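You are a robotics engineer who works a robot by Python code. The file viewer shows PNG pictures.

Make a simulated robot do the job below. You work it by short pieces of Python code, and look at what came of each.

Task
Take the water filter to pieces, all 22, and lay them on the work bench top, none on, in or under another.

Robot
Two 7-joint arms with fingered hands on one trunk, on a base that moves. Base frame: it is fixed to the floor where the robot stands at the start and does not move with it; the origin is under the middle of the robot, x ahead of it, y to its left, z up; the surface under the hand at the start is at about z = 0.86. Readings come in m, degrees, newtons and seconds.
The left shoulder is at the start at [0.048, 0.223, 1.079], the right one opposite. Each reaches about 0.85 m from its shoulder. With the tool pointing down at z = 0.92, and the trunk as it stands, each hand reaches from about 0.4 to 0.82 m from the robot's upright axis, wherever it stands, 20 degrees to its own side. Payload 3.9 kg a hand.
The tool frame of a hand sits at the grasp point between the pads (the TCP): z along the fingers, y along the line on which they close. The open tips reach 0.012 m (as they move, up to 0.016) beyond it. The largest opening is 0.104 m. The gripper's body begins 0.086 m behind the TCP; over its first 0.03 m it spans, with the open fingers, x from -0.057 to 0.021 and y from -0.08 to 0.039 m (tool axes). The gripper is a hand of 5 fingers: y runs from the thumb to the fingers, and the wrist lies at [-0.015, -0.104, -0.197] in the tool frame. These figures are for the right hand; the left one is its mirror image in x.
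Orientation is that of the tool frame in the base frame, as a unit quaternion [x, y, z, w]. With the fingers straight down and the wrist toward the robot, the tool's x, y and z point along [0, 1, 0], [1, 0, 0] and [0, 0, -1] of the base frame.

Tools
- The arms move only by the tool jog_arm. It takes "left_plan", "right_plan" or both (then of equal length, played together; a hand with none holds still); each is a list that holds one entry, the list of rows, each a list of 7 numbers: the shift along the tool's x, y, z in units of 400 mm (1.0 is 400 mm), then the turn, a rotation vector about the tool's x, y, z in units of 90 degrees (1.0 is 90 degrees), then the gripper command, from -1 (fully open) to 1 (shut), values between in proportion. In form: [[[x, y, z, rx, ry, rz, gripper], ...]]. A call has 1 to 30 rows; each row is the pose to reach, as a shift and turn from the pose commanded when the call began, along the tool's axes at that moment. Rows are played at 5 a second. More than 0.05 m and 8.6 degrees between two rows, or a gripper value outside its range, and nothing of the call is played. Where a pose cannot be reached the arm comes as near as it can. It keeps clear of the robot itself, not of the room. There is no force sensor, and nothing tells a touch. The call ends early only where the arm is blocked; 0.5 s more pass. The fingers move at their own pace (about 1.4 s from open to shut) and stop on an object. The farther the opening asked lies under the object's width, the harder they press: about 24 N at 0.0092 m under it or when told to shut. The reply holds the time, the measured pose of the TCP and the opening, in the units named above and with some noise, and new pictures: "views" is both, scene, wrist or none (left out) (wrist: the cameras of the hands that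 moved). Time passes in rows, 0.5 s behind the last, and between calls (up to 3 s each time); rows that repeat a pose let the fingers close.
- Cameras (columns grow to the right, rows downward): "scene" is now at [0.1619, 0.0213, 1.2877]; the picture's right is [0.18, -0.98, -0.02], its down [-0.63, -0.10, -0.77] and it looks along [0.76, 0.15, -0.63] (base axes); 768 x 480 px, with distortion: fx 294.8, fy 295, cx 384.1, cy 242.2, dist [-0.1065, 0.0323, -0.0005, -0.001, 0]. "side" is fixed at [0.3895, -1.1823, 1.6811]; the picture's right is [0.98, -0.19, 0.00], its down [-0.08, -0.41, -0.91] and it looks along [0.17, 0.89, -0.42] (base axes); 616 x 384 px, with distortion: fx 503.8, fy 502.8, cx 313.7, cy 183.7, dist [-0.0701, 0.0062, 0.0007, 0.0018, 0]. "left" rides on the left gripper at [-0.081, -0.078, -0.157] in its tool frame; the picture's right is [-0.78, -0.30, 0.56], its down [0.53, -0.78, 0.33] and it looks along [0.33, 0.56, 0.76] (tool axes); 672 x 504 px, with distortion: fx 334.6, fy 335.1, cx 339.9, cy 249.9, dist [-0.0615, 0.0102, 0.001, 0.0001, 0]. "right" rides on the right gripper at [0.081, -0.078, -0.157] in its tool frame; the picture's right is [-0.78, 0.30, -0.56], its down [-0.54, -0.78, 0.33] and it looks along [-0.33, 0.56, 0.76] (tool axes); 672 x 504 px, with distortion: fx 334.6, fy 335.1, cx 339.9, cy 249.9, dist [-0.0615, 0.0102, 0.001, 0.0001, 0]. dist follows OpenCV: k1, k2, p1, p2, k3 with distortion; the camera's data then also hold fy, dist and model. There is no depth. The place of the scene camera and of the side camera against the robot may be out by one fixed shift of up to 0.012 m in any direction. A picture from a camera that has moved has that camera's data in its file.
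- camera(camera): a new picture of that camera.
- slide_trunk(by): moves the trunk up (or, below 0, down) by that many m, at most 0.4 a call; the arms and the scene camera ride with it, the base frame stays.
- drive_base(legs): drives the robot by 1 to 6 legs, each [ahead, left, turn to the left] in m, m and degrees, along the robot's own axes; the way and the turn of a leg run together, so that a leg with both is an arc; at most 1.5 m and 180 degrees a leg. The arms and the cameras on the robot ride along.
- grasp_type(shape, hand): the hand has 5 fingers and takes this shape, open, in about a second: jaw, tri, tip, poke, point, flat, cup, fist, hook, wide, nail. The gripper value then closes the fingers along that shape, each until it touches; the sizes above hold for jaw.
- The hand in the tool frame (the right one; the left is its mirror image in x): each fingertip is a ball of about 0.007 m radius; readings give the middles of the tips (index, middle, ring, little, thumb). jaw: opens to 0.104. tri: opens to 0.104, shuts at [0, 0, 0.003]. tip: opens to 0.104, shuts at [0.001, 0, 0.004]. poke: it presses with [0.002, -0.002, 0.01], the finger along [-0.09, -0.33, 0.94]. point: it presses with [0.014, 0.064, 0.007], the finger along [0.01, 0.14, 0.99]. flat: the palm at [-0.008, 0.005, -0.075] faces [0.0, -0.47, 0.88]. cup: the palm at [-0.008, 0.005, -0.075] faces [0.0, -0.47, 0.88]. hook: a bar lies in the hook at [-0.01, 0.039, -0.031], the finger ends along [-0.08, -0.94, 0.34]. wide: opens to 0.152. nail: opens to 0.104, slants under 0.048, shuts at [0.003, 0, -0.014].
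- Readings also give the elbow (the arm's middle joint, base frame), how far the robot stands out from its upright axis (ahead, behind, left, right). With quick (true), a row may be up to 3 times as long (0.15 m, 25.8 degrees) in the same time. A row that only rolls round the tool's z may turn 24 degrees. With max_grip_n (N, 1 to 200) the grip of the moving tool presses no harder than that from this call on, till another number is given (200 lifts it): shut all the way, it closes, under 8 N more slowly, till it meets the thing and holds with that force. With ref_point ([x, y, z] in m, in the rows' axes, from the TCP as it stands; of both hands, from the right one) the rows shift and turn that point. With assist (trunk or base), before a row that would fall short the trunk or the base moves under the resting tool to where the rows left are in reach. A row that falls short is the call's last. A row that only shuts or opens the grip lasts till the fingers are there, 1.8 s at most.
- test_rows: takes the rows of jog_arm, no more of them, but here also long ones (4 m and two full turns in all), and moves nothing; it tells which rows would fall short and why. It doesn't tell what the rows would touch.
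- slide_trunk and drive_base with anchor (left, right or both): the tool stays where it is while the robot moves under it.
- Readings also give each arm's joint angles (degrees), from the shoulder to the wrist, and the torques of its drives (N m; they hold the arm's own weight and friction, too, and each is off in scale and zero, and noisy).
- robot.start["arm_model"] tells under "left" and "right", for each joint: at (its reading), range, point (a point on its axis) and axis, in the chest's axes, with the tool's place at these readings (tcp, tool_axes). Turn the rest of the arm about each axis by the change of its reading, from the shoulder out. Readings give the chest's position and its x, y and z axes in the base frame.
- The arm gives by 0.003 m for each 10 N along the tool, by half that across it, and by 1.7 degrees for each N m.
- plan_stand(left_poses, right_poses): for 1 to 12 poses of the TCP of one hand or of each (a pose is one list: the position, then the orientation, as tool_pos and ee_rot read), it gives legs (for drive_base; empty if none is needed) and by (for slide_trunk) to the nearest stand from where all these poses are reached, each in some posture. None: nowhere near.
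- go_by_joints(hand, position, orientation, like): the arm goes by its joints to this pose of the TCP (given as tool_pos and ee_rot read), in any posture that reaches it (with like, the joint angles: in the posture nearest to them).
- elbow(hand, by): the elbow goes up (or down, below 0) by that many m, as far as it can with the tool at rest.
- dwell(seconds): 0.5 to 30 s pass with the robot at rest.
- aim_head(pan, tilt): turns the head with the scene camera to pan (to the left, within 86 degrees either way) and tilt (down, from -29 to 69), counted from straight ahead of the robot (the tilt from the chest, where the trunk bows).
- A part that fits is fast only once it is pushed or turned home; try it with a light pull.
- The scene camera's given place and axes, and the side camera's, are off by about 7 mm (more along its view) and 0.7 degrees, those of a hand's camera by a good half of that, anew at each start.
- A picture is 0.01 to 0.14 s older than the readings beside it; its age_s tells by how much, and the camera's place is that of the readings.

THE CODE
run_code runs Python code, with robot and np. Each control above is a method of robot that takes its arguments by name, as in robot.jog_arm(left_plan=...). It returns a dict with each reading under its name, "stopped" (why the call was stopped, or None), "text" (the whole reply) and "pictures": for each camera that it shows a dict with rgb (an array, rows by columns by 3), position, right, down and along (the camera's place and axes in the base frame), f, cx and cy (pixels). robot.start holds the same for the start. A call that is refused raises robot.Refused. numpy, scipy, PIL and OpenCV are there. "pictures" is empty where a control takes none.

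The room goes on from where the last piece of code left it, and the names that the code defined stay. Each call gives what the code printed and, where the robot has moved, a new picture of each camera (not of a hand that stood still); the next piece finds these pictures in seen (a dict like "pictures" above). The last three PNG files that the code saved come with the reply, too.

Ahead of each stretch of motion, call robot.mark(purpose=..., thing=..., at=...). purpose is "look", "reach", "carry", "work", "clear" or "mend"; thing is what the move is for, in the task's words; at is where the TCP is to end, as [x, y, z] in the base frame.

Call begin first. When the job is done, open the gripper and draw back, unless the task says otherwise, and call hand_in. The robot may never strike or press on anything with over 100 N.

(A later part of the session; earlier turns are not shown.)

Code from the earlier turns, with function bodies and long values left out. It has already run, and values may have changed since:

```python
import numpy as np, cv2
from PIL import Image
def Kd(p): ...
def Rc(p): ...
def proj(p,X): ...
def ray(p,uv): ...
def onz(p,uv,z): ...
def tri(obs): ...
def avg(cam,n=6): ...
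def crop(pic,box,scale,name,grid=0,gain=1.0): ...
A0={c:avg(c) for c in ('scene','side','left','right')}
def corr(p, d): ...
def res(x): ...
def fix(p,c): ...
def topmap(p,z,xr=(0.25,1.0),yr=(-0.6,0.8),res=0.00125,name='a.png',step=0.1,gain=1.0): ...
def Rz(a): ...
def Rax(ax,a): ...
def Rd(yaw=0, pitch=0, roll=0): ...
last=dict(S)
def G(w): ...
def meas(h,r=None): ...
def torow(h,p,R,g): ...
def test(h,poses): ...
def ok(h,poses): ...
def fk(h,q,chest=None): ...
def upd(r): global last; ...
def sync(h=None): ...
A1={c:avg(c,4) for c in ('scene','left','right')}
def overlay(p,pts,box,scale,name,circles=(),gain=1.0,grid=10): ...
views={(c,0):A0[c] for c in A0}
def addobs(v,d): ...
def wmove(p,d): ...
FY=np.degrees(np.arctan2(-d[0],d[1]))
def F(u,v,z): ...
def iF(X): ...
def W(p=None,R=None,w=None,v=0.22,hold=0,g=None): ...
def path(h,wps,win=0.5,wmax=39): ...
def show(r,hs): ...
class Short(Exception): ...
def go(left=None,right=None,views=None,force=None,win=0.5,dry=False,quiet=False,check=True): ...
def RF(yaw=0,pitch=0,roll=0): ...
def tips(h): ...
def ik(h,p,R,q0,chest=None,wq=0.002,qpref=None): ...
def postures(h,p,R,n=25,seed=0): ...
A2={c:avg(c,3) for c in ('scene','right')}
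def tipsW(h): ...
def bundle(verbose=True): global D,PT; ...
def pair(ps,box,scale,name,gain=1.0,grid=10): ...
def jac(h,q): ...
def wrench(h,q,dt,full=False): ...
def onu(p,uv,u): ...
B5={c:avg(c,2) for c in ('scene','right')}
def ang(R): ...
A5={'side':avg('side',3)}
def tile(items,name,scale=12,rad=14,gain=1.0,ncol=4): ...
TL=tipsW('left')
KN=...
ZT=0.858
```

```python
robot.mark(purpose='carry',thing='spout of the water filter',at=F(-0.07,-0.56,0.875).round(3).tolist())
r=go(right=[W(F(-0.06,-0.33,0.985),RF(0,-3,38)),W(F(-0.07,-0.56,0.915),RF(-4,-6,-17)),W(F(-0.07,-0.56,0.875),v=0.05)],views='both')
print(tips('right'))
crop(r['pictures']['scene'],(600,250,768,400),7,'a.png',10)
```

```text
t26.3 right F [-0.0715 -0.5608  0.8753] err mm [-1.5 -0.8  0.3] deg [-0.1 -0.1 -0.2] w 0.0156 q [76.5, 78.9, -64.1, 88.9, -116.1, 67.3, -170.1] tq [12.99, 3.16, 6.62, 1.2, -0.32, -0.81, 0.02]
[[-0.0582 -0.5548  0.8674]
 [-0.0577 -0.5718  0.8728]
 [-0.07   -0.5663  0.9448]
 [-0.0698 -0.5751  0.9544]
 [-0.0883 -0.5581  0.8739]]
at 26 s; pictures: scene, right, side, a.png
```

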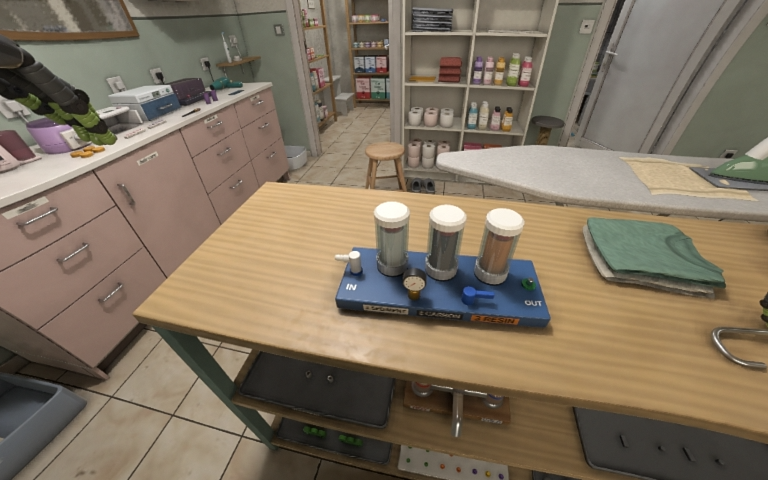

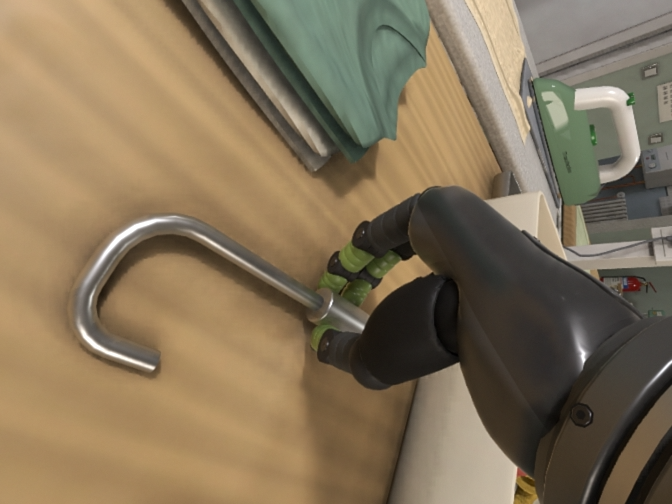

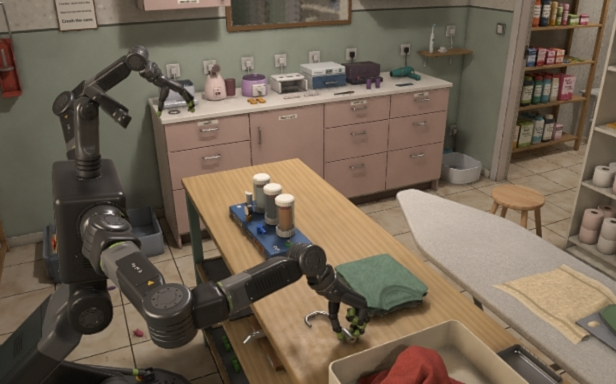

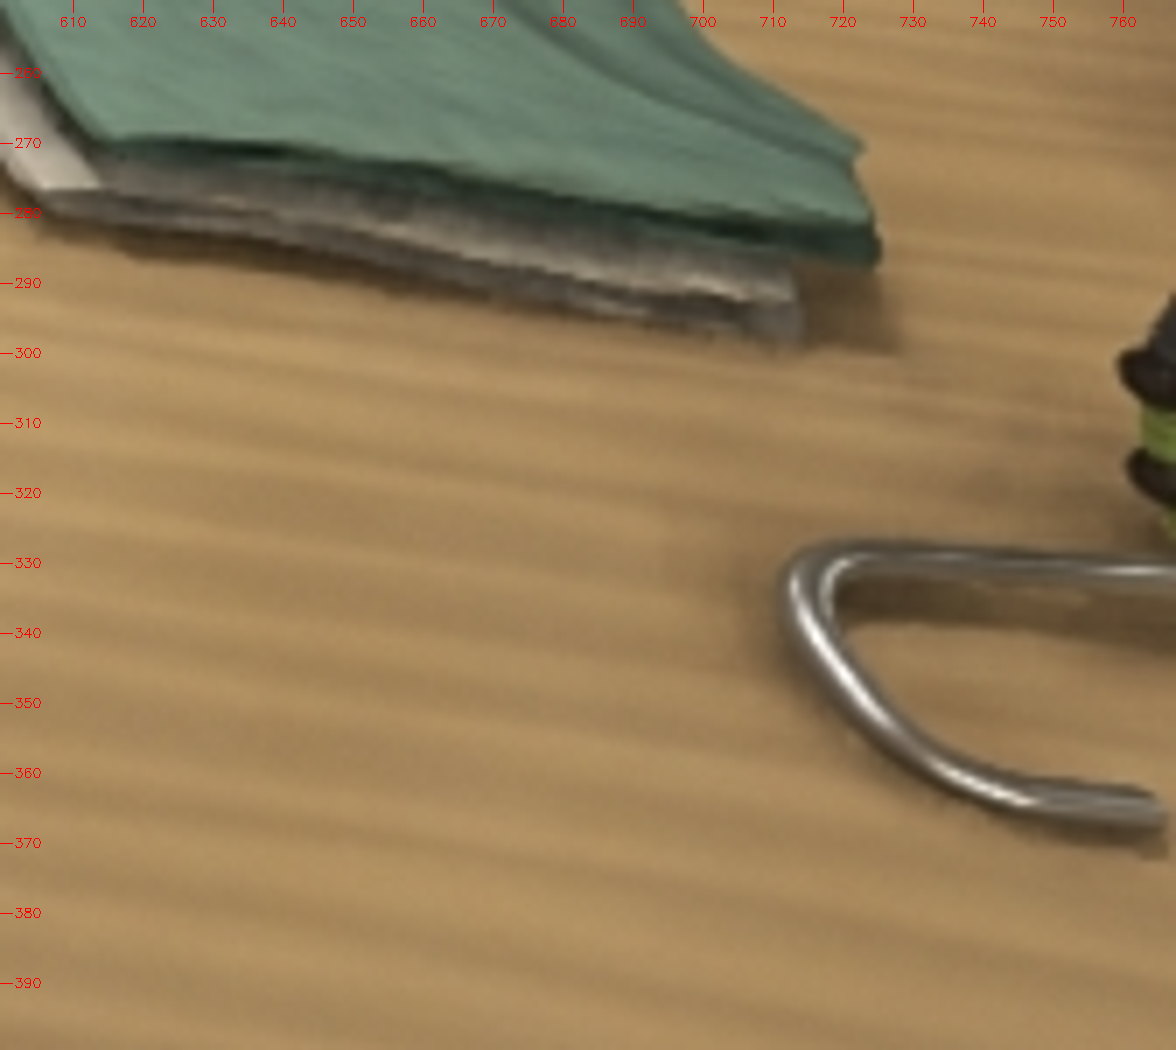

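```python
C1=np.array([-0.0020,0.0872]);C2=np.array([-0.0029,-0.0025]);C3=np.array([-0.0035,-0.0922])
def at(c,z,du=0,dv=0): return F(c[0]+du,c[1]+dv,z)
def mark(purpose,thing,p): robot.mark(purpose=purpose,thing=thing,at=np.round(p,3).tolist())
mark('clear','spout of the water filter',F(-0.07,-0.55,0.93))
r=go(right=[W(w=0.034,hold=0.5),W(F(-0.07,-0.55,0.925),v=0.12)],quiet=True)
mark('reach','cap of column 3',at(C3,1.009))
go(right=[W(F(-0.04,-0.30,1.05),RF(0,0,0),w=0.082),W(at(C3,1.075)),W(at(C3,1.04),v=0.1)])
print(last['right_fingertips'])
B={c:avg(c,2) for c in ('scene','right')}
circ=[(at(C3,1.0113),0.029),(at(C3,0.999),0.029),(at(C3,0.893),0.029)]
overlay(fix(B['right'],'right'),list(tipsW('right')[[0,1,4]]),(200,200,460,460),4.5,'a.png',circ)
```

```text
t33.3 right F [-0.0048 -0.0908  1.0392] err mm [-1.3  1.4 -0.8] deg [ 0.1  0.1 -0.1] w 0.0844 q [100.9, 27.7, -64.4, 95.7, -118.4, 99.0, -122.6] tq [21.89, -0.11, 6.05, 0.68, -0.65, -0.6, 0.01]
[[0.0091, 0.0482, 0.0052], [-0.0094, 0.0472, 0.0032], [-0.0248, -0.0065, -0.0561], [-0.0367, -0.0088, -0.0625], [-0.0002, -0.0493, 0.0032]]
at 33 s; pictures: scene, right, side, a.png
```

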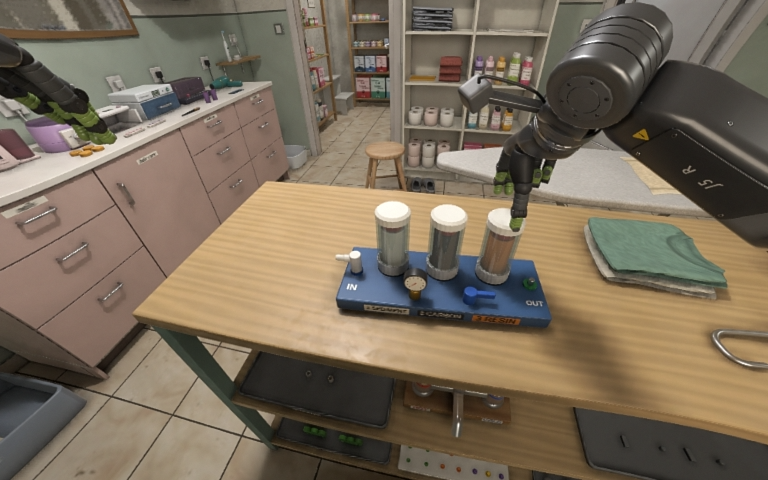

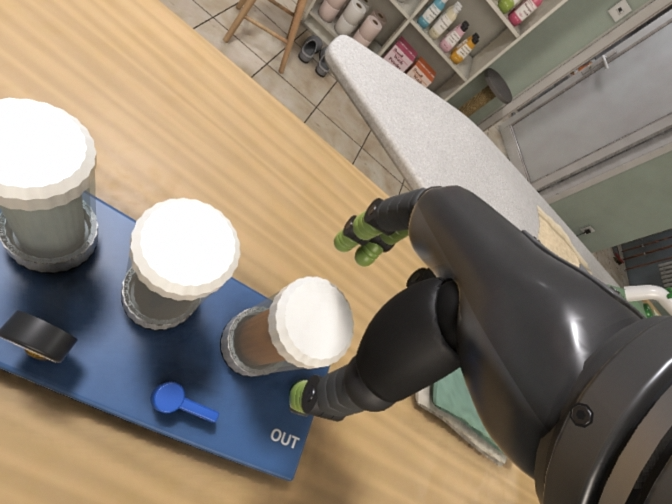

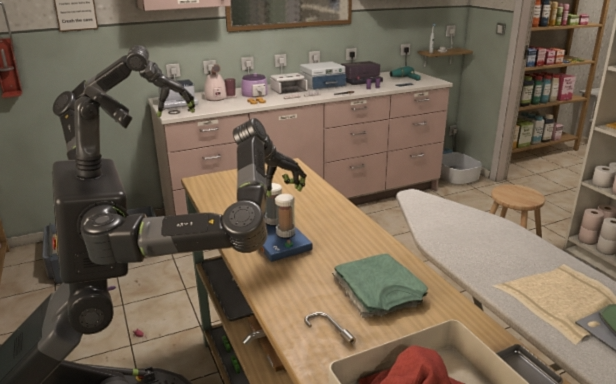

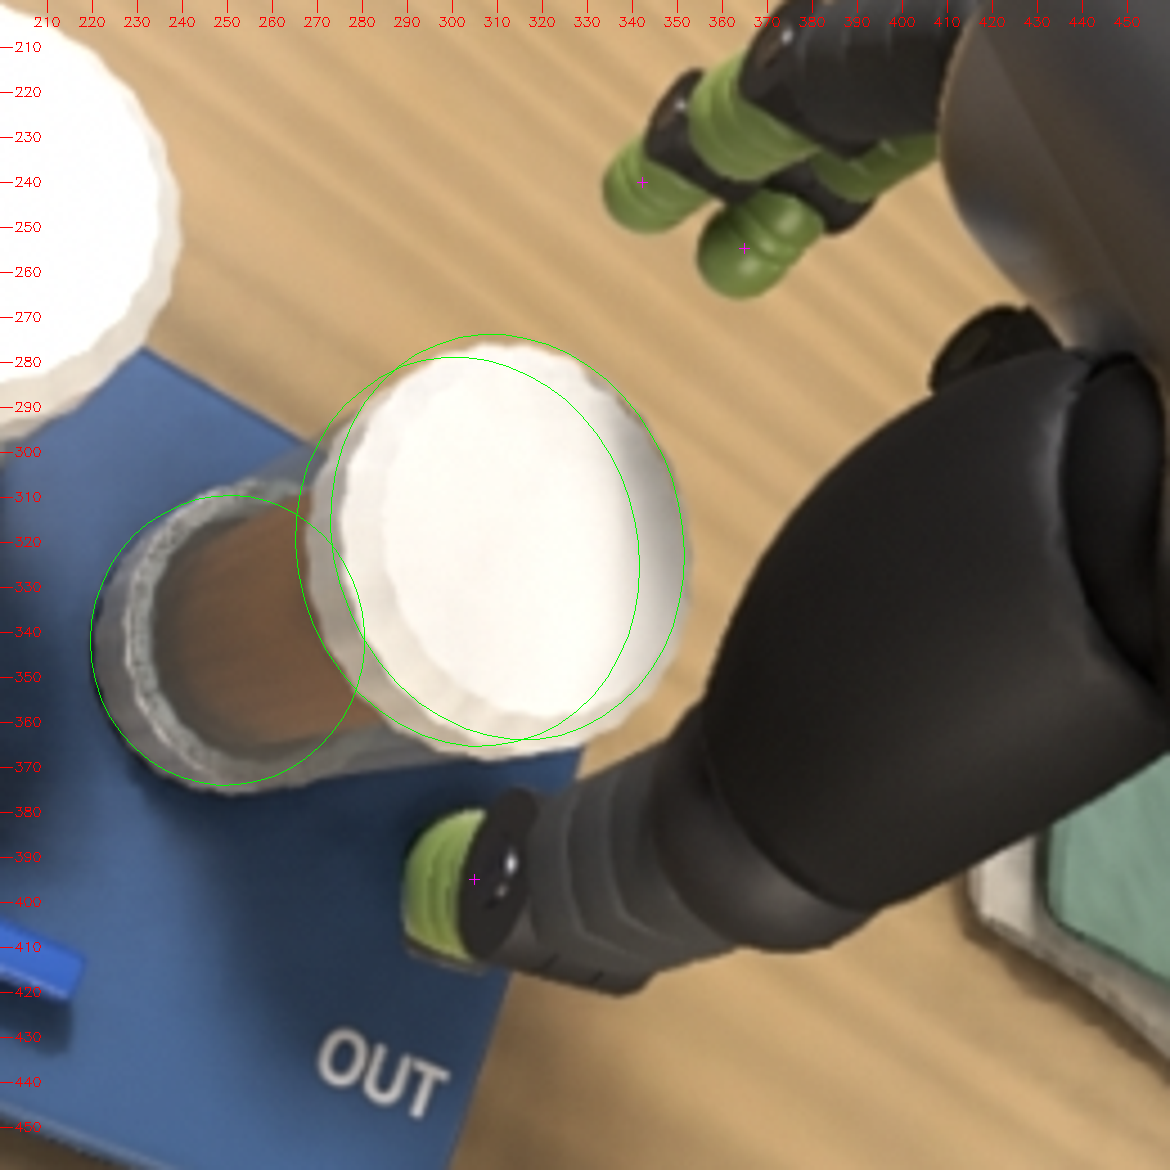

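```python
r=go(right=[W(at(C3,1.010,0,-0.0015),v=0.07),W(g=1,hold=0.1)],force=20); print(r['right_fingertips'])
r=go(right=[W(hold=0.1)],win=0.1,quiet=True) if r['right_width']>0.06 else r
t1=np.array(r['right_joint torques'])
B0={c:avg(c,1) for c in ('scene','right')}
mark('work','cap of column 3',at(C3,1.018))
r=go(right=[W(at(C3,1.018,0,-0.0015),v=0.015)])
print(wrench('right',r['right_joint angles'],np.array(r['right_joint torques'])-t1),r['right_fingertips'])
B1={c:avg(c,1) for c in ('scene','right')}
pair([B0['scene'],B1['scene']],(460,185,560,335),6,'a.png')
pair([B0['right'],B1['right']],(200,220,400,420),3.4,'b.png',grid=20)
```

```text
t34.9 right F [-0.0037 -0.094   1.0095] err mm [-0.2 -0.3 -0.5] deg [ 0.1  0.1 -0.1] w 0.068 q [96.4, 28.8, -64.5, 98.1, -121.5, 97.5, -121.9] tq [23.09, 0.02, 5.29, 0.77, -0.71, -0.49, 0.03]
[[0.0091, 0.0412, 0.0051], [-0.0094, 0.0364, 0.0037], [-0.0248, -0.0065, -0.0561], [-0.0367, -0.0088, -0.0625], [0.0002, -0.0408, 0.0034]]
t37.6 right F [-0.0044 -0.0938  1.0121] err mm [-0.9 -0.1 -5.9] deg [-0.1  0.3 -0.1] w 0.0468 q [96.8, 28.8, -64.4, 98.5, -121.1, 97.9, -121.7] tq [34.82, 1.03, 11.95, 1.82, -2.55, -1.7, 0.22]
(array([-2.3, -2.8, 21.9]), array([-1.12, -0.03,  1.65, -0.16, -0.09,  0.3 , -0.07])) [[0.009, 0.0332, 0.004], [-0.0085, 0.0321, 0.0037], [-0.025, -0.0051, -0.065], [-0.0373, -0.006, -0.0703], [0.0004, -0.0328, 0.0028]]
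at 38 s; pictures: scene, right, side, a.png, b.png
```

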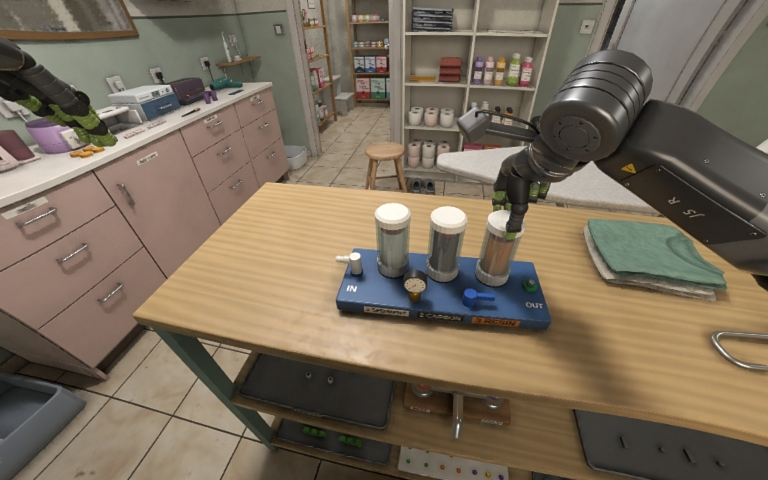

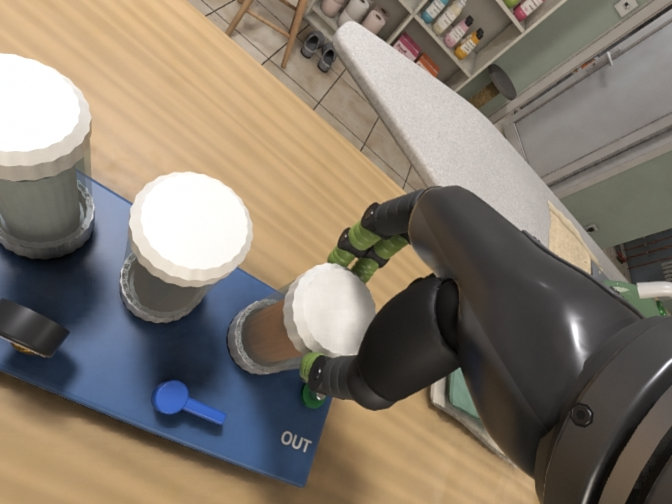

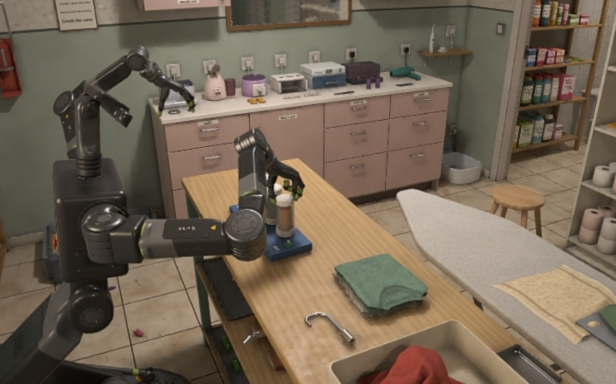

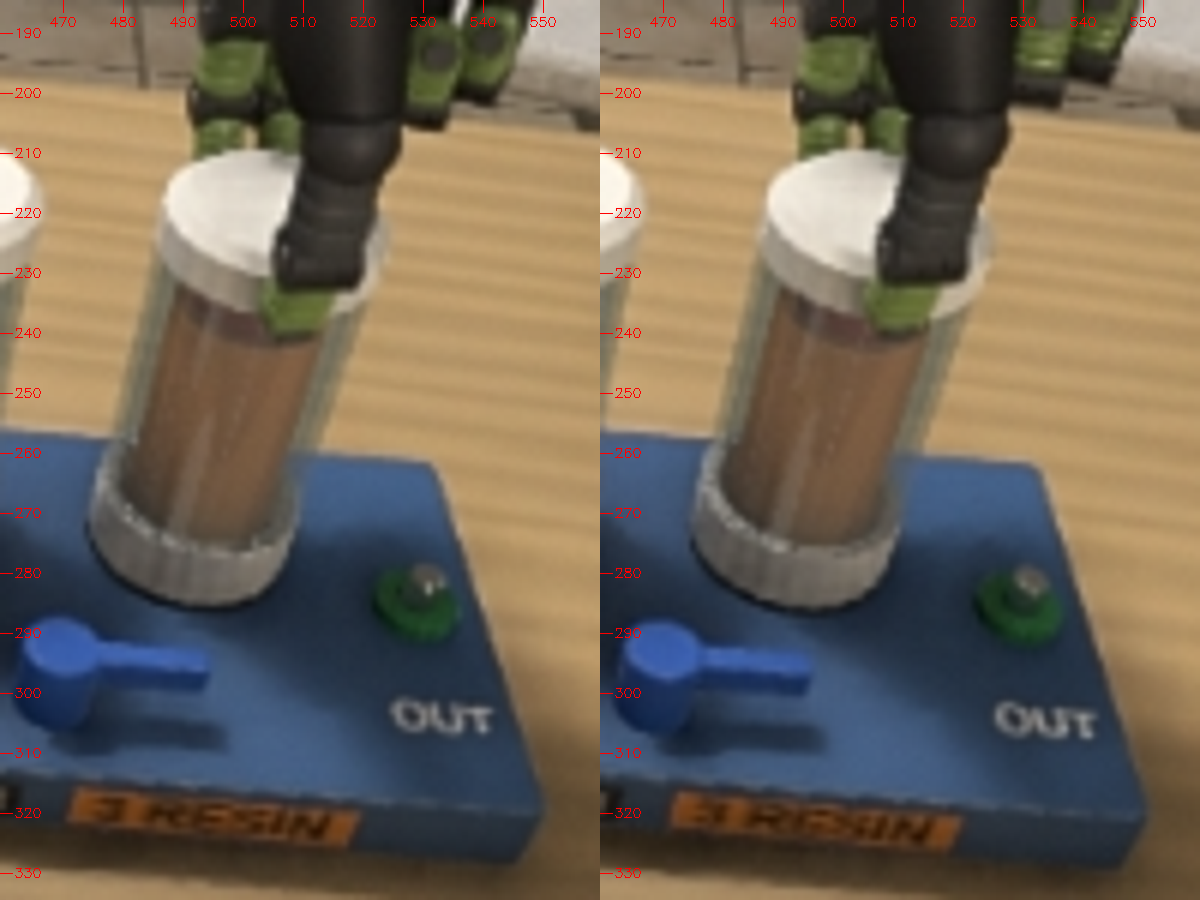

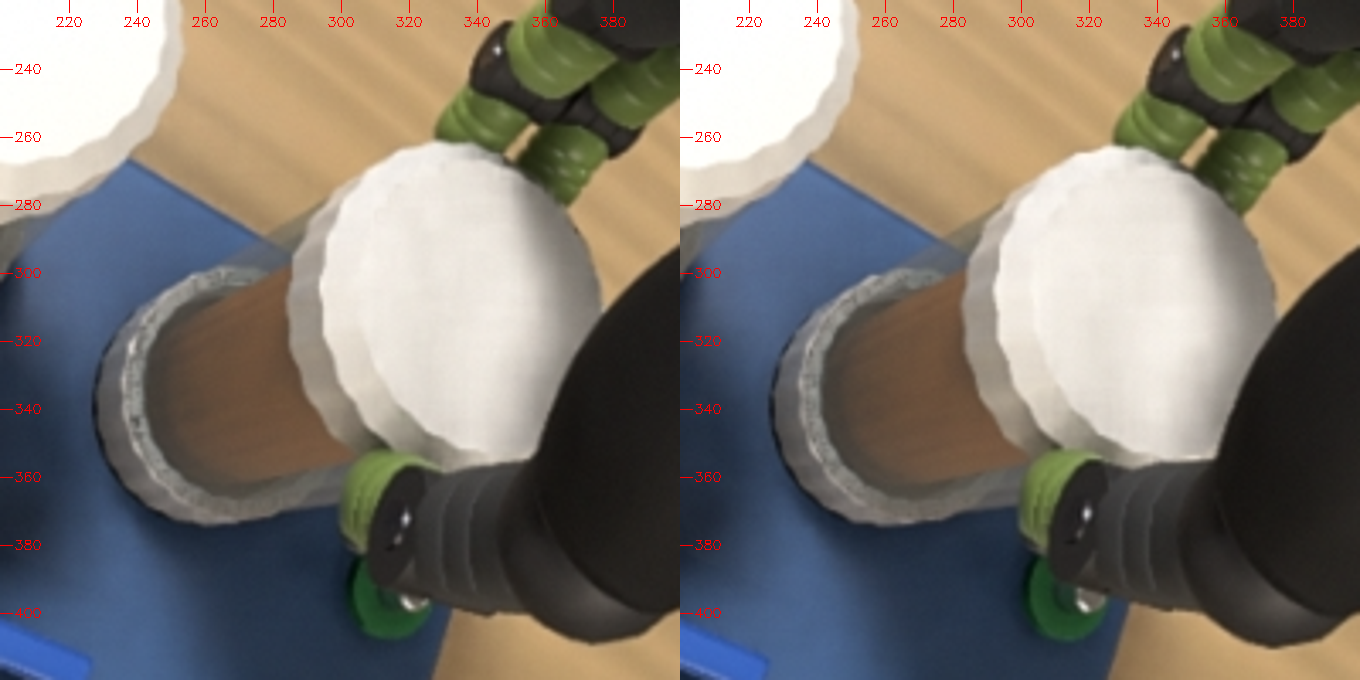

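```python
for yaw in (-60,-45,-30,30,45,60,75,90,105,120):
    print(yaw,end=' '); 
    t=test('right',[(at(C3,1.012),RF(yaw*k/4)) for k in range(1,5)]); print(t['text'].split('\n')[0][:230])
```

```text
-60 every row is in reach
-45 every row is in reach
-30 every row is in reach
30 every row is in reach
45 every row is in reach
60 right hand would fall short: row 4 (row 4: joint 7 at its end (1 is at the shoulder); short by 0.0 m and 15.0 degrees; another posture of the arm reaches the last pose; with assist the robot looks for a place from which the rows a
75 right hand would fall short: row 3, 4 (row 3: joint 7 at its end (1 is at the shoulder); short by 0.0 m and 11.0 degrees; another posture of the arm reaches the last pose; with assist the robot looks for a place from which the row
90 right hand would fall short: row 3, 4 (row 3: joint 7 at its end (1 is at the shoulder); short by 0.0 m and 22.0 degrees; another posture of the arm reaches the last pose; with assist the robot looks for a place from which the row
105 right hand would fall short: row 2, 3, 4 (row 2: joint 7 at its end (1 is at the shoulder); short by 0.0 m and 7.0 degrees; another posture of the arm reaches the last pose; with assist the robot looks for a place from which the r
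120 right hand would fall short: row 2, 3, 4 (row 2: joint 7 at its end (1 is at the shoulder); short by 0.0 m and 15.0 degrees; another posture of the arm reaches the last pose; with assist the robot looks for a place from which the
at 38 s; pictures: scene, side
```

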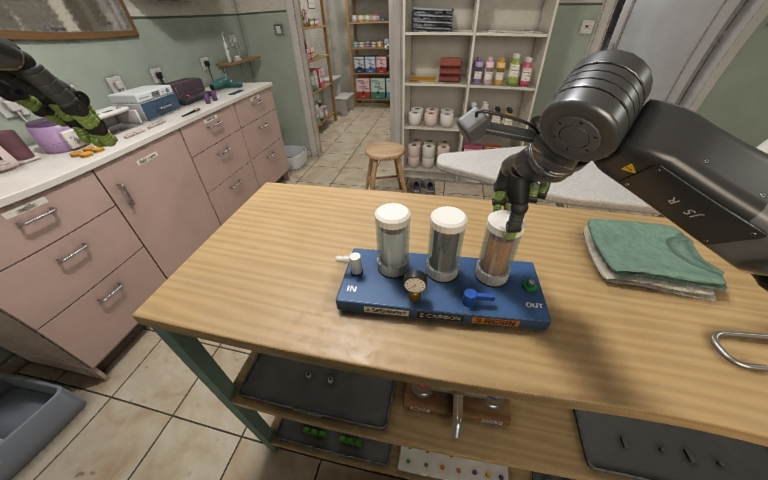

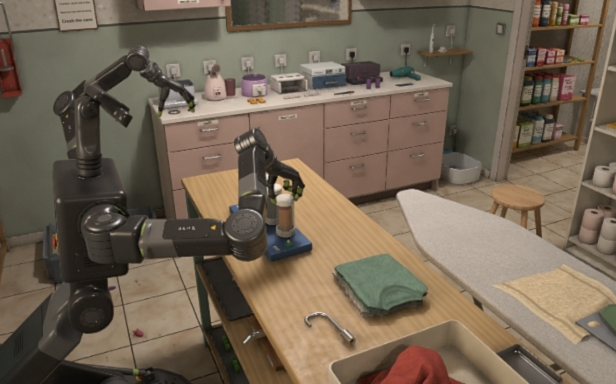

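```python
mark('work','housing of column 3',at(C3,1.013))
r=go(right=[W(at(C3,1.0125,0,-0.0015),v=0.03),W(R=RF(20),hold=0.9)])
q=r['right_joint angles']; print(wrench('right',q,np.array(r['right_joint torques'])-t1,True).round(2),r['right_fingertips'])
B2={c:avg(c,2) for c in ('scene','right')}
pair([B1['scene'],B2['scene']],(460,185,560,335),6,'a.png')
pair([B1['right'],B2['right']],(200,220,400,420),3.4,'b.png',grid=20)
```

```text
t39.8 right F [-0.0044 -0.0938  1.0111] err mm [-0.9 -0.1 -1.4] deg [ 0.1  0.1 -0.6] w 0.0464 q [94.6, 32.2, -61.7, 96.9, -113.4, 88.1, -142.4] tq [24.98, -0.55, 7.63, 0.98, -1.1, -1.8, -0.12]
[2.77 1.34 4.23 0.12 0.21 0.54] [[0.0104, 0.0316, 0.0041], [-0.0085, 0.0321, 0.0037], [-0.025, -0.0051, -0.065], [-0.0373, -0.006, -0.0703], [-0.0009, -0.034, 0.0031]]
at 40 s; pictures: scene, right, side, a.png, b.png
```

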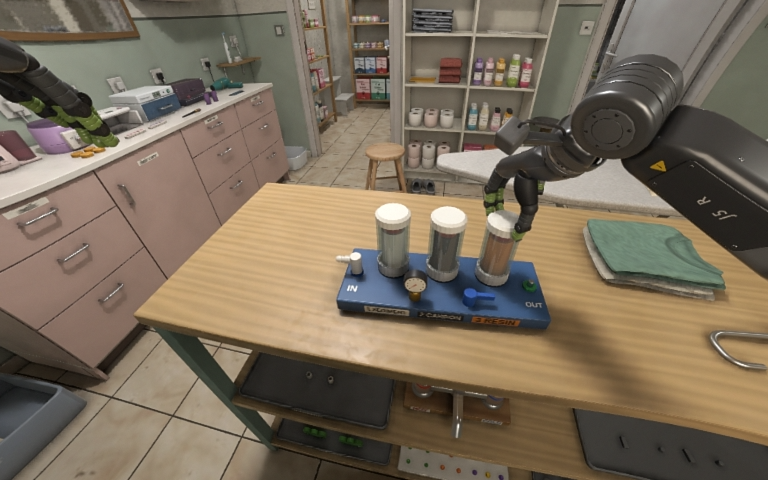

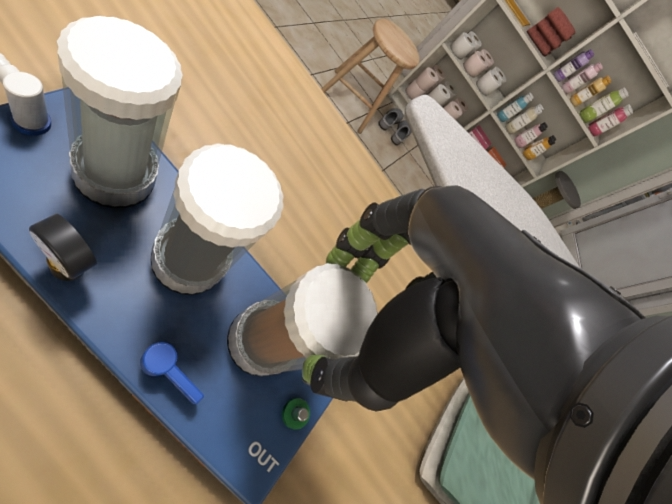

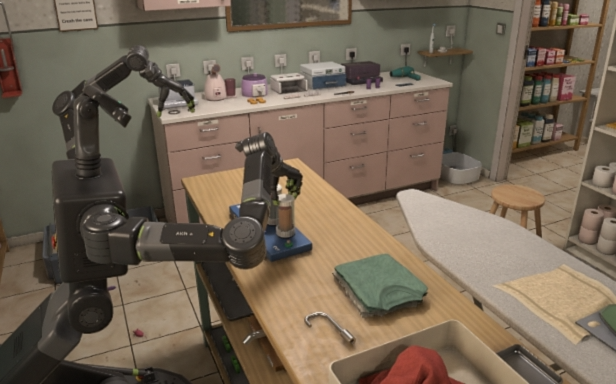

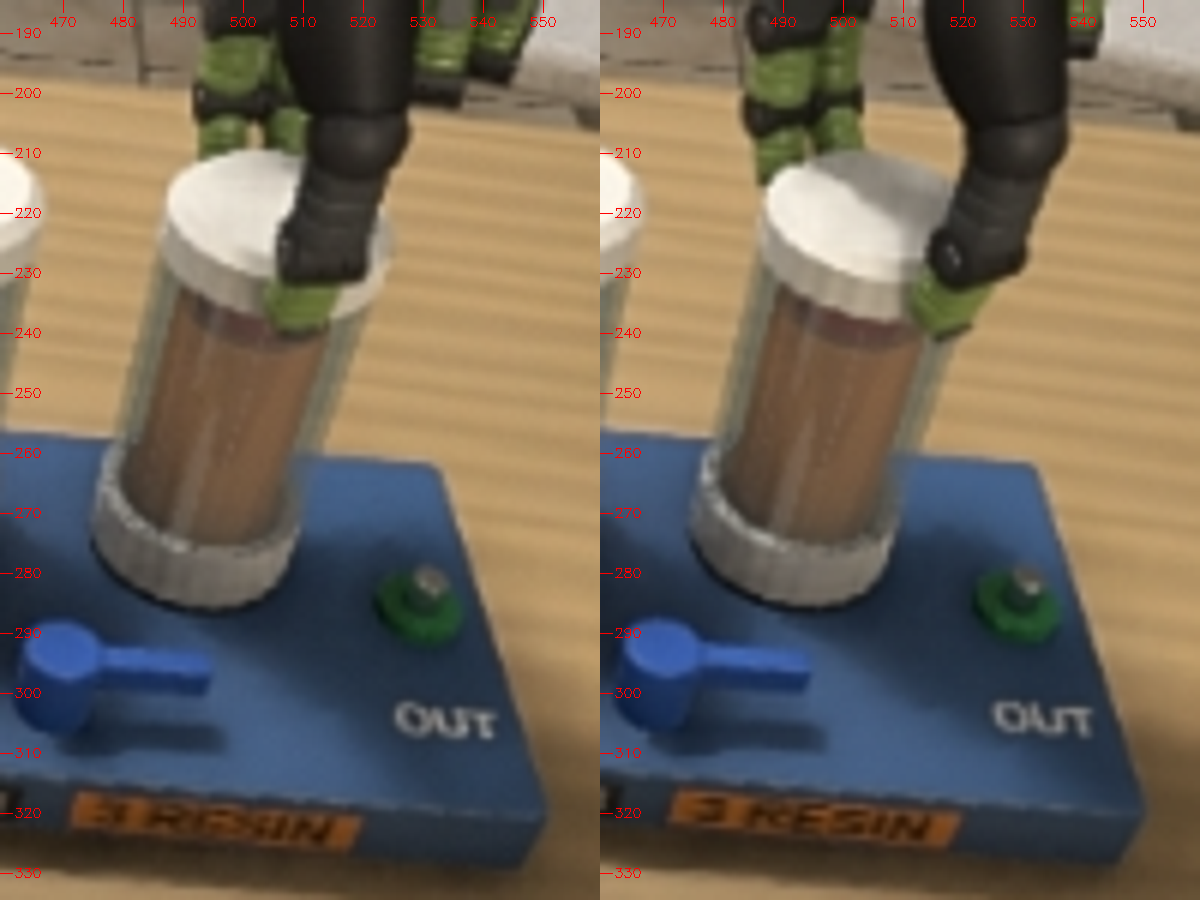

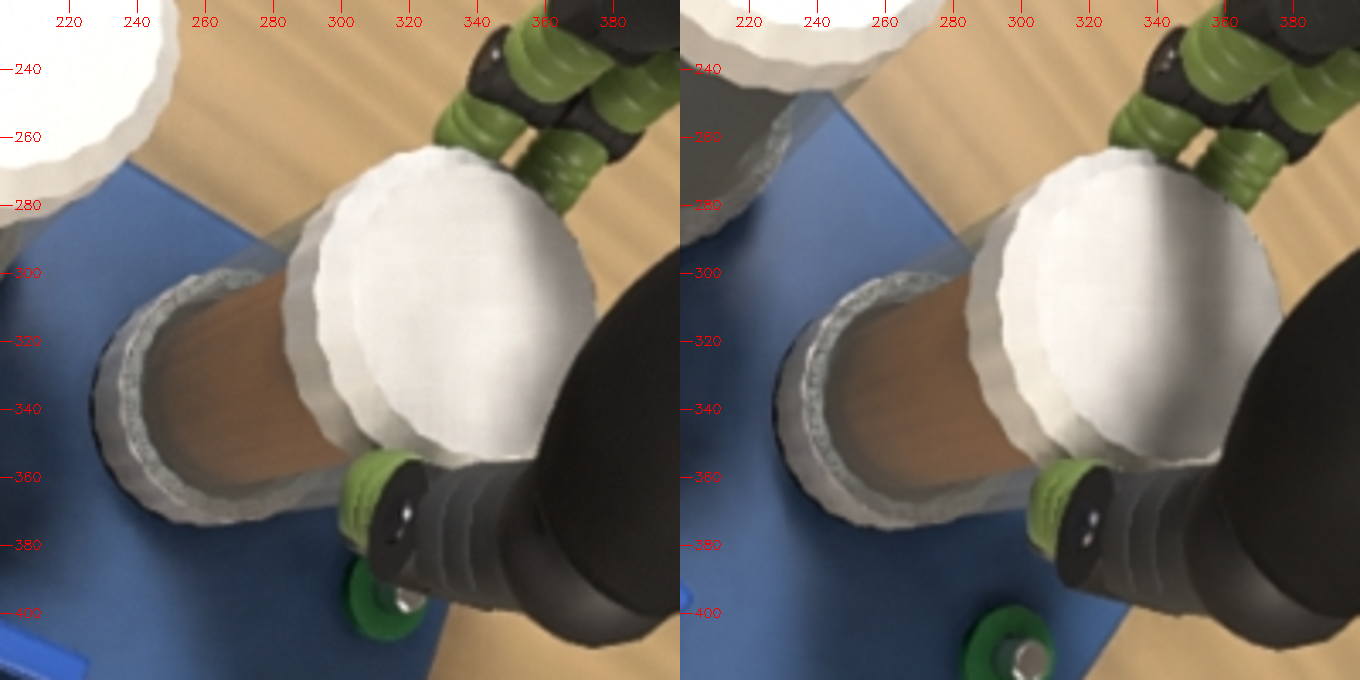

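```python
def sample(p,X):
    uv=proj(p,X.reshape(-1,3)).reshape(X.shape[:-1]+(2,)).astype(np.float32)
    return cv2.remap(p['rgb'],uv[...,0],uv[...,1],cv2.INTER_CUBIC)
def unwrap(p,c,rad,z0,z1,a0=60,a1=240):
    a=np.radians(np.arange(a0,a1,0.15)+FY); z=np.linspace(z1,z0,110); C=at(c,0)
    X=np.stack([C[0]+rad*np.cos(a)[None]+0*z[:,None],C[1]+rad*np.sin(a)[None]+0*z[:,None],z[:,None]+0*a[None]],-1)
    im=sample(p,X).astype(float).mean(2); im=im-cv2.GaussianBlur(im,(0,0),sigmaX=40,sigmaY=0.5); im=np.clip(128+im*9,0,255).astype(np.uint8)
    for t in range(a0,a1,10): cv2.putText(im,str(t),(int((t-a0)/0.15),10),0,0.35,0,1)
    return im
c=C3+[-0.001,-0.001]
rows=[unwrap(fix(Bk['right'],'right'),c,0.0288,0.996,1.016) for Bk in (B,B0,B1,B2)]+[unwrap(fix(Bk['right'],'right'),c,0.029,0.889,0.912) for Bk in (B,B0,B1,B2)]
Image.fromarray(np.concatenate(rows,0)).save('a.png')
```

```text
at 40 s; pictures: a.png
```

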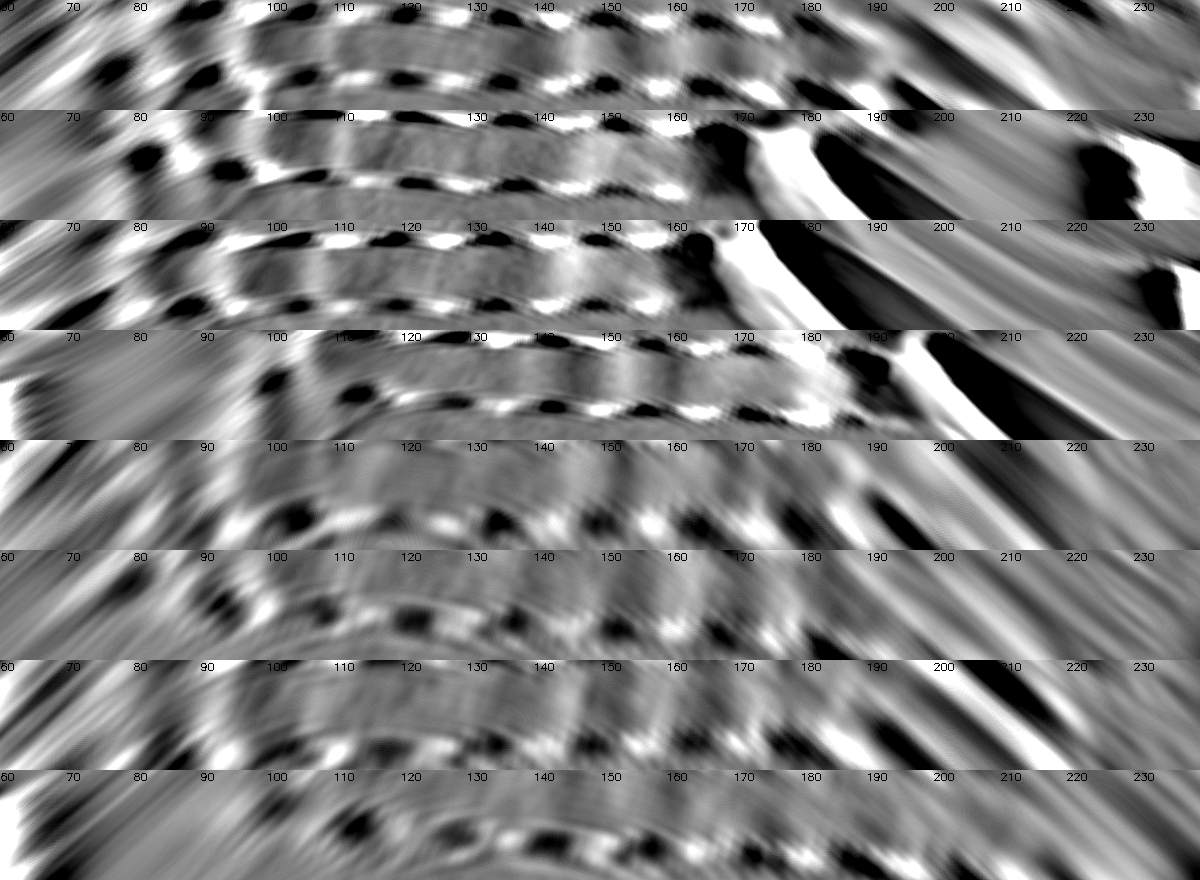

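```python
r=go(right=[W(at(C3,1.0145,0,-0.0015),RF(44),hold=0.8)])
q=r['right_joint angles']; print(wrench('right',q,np.array(r['right_joint torques'])-t1,True).round(2),r['right_fingertips'])
B3={c:avg(c,3) for c in ('scene','right')}
pair([B2['scene'],B3['scene']],(460,185,560,335),6,'a.png')
pair([B2['right'],B3['right']],(200,220,400,420),3.4,'b.png',grid=20)
rows=[unwrap(fix(Bk['right'],'right'),c,0.0288,0.996,1.016) for Bk in (B,B2,B3)]+[unwrap(fix(Bk['right'],'right'),c,0.029,0.889,0.912) for Bk in (B,B2,B3)]
Image.fromarray(np.concatenate(rows,0)).save('c.png')
```

```text
t41.5 right F [-0.0039 -0.0946  1.0113] err mm [-0.4 -0.9 -3.2] deg [ 0.1  0.3 -0.2] w 0.0466 q [92.6, 33.1, -58.0, 90.6, -99.9, 82.6, -171.6] tq [28.74, -0.03, 9.2, 1.11, -0.45, -2.25, 0.03]
[ 2.43  0.62 11.55 -0.4   0.44  0.42] [[0.0094, 0.0322, 0.0035], [-0.0085, 0.0321, 0.0037], [-0.025, -0.0051, -0.065], [-0.0373, -0.006, -0.0703], [-0.0003, -0.0334, 0.0034]]
at 42 s; pictures: scene, right, side, a.png, b.png, c.png
```

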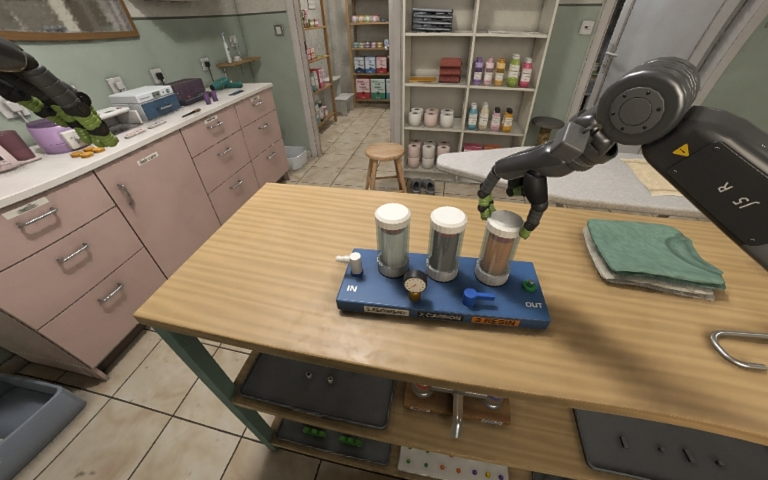

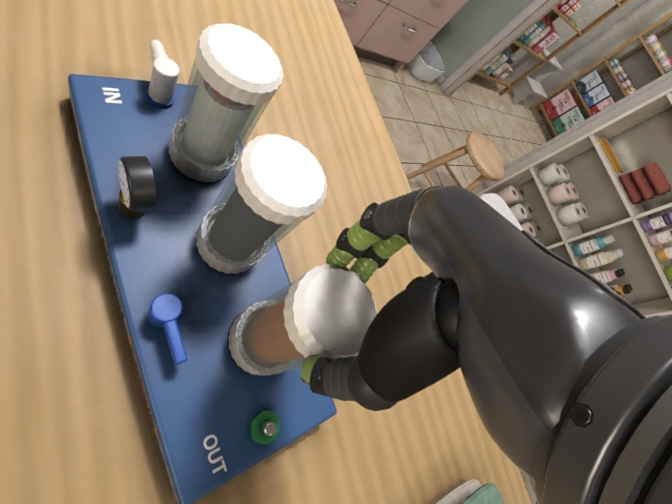

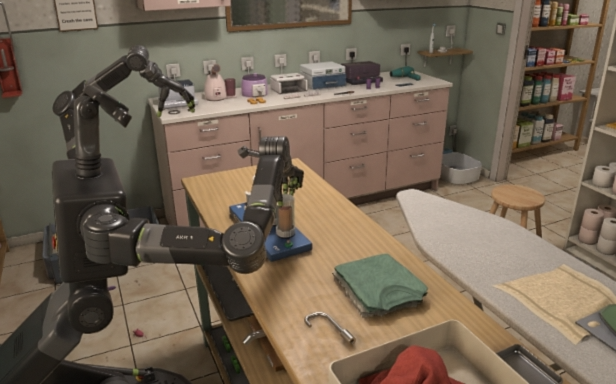

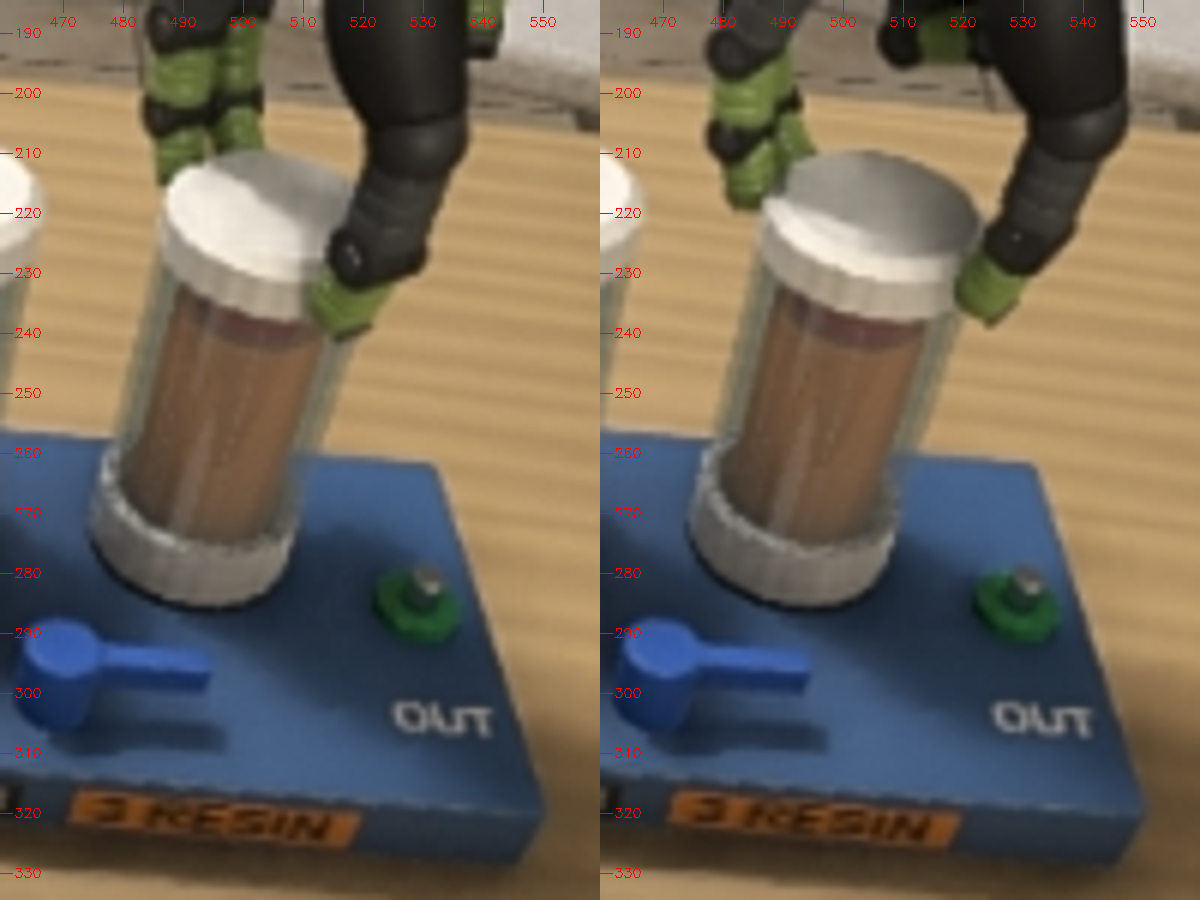

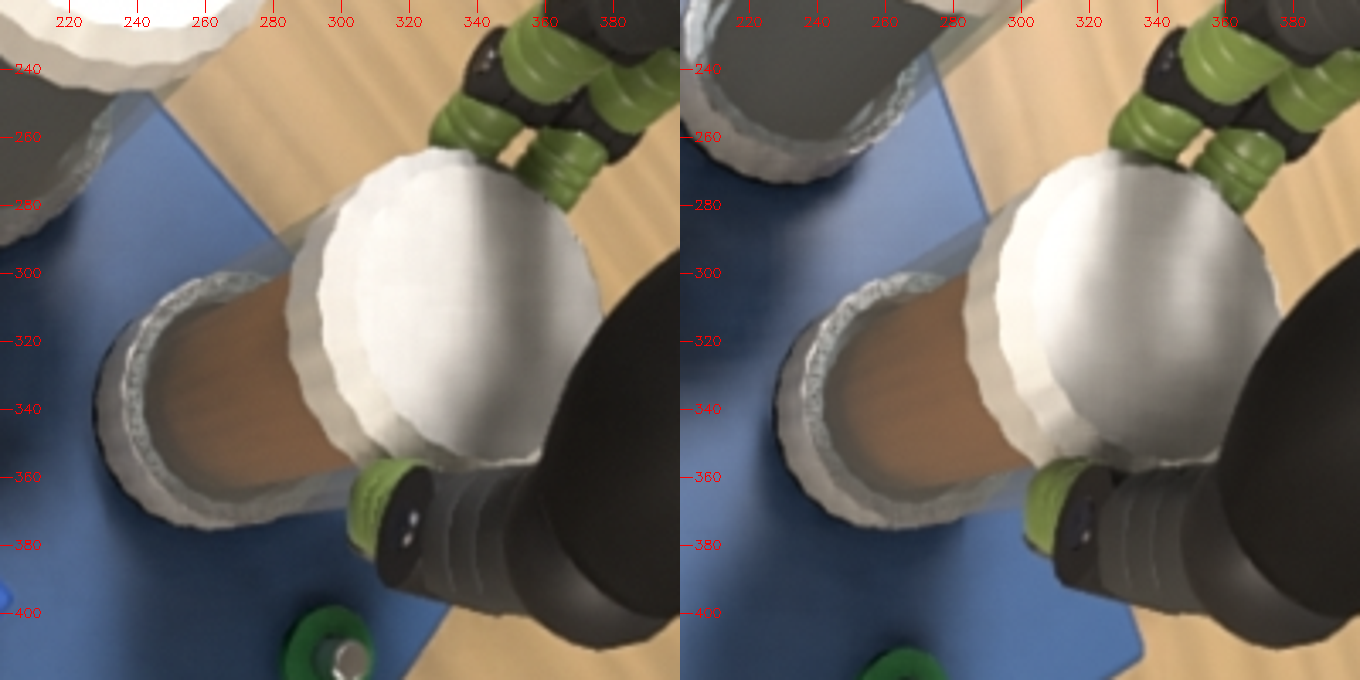

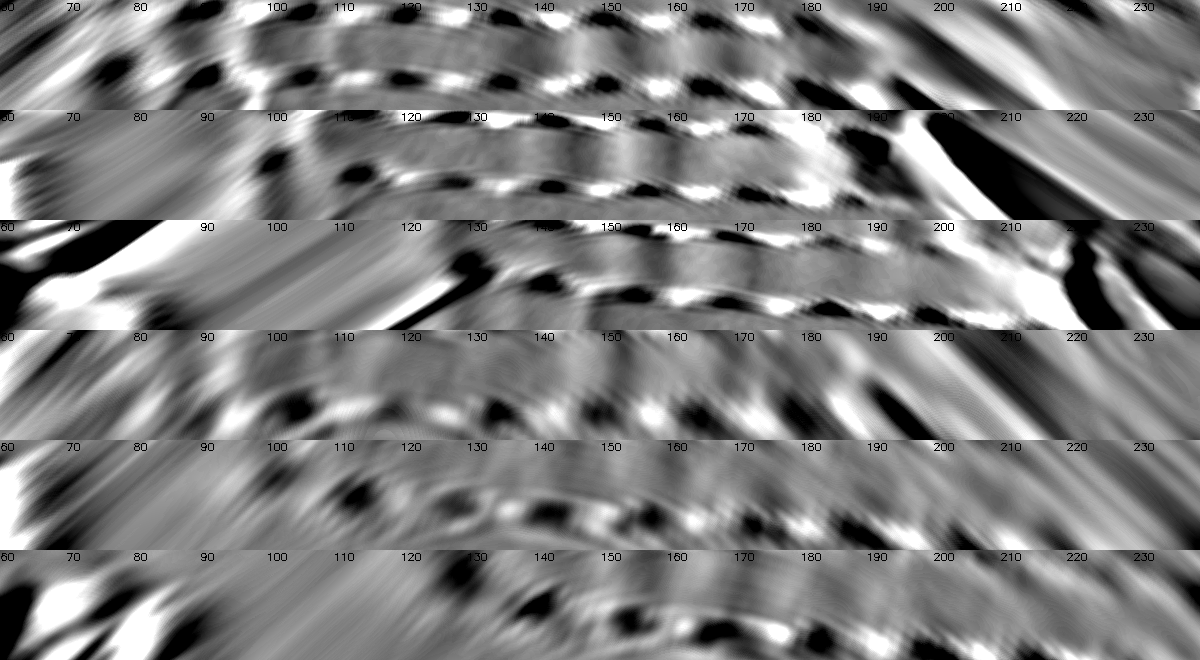

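```python
mark('work','housing of column 3',at(C3,1.015))
r=go(right=[W(at(C3,1.0105,0,-0.0015),w=0.076,hold=0.5),W(R=RF(-50))],quiet=True)
r=go(right=[W(g=1,hold=0.1)],win=0.1,force=20); t1=np.array(r['right_joint torques'])
r=go(right=[W(at(C3,1.015,0,-0.0015),RF(-35)),W(R=RF(5))])
q=r['right_joint angles']; print(wrench('right',q,np.array(r['right_joint torques'])-t1,True).round(2),r['right_fingertips'])
B4={c:avg(c,1) for c in ('scene','right')}
pair([B3['scene'],B4['scene']],(460,185,560,335),6,'a.png')
```

```text
t48.0 right F [-0.005  -0.0944  1.0112] err mm [-1.5 -0.7  0.7] deg [ 0.1 -0.1 -0.1] w 0.0515 q [115.0, 17.5, -90.2, 85.5, -109.0, 110.8, -71.5] tq [23.36, -0.93, 5.6, -0.38, -0.79, 0.35, 0.1]
t50.3 right F [-0.0041 -0.0951  1.0139] err mm [-0.6 -1.4 -1.1] deg [-0.3  0.  -0. ] w 0.047 q [114.2, 33.6, -90.1, 98.1, -106.2, 78.0, -120.0] tq [29.27, -1.19, 11.12, -1.21, -1.53, -2.64, 0.24]
[2.42 1.35 9.97 1.6  0.   1.15] [[0.0084, 0.0322, 0.0037], [-0.0078, 0.0326, 0.0029], [-0.0247, -0.0047, -0.065], [-0.037, -0.0061, -0.0708], [0.0001, -0.0328, 0.0028]]
at 50 s; pictures: scene, right, side, a.png
```

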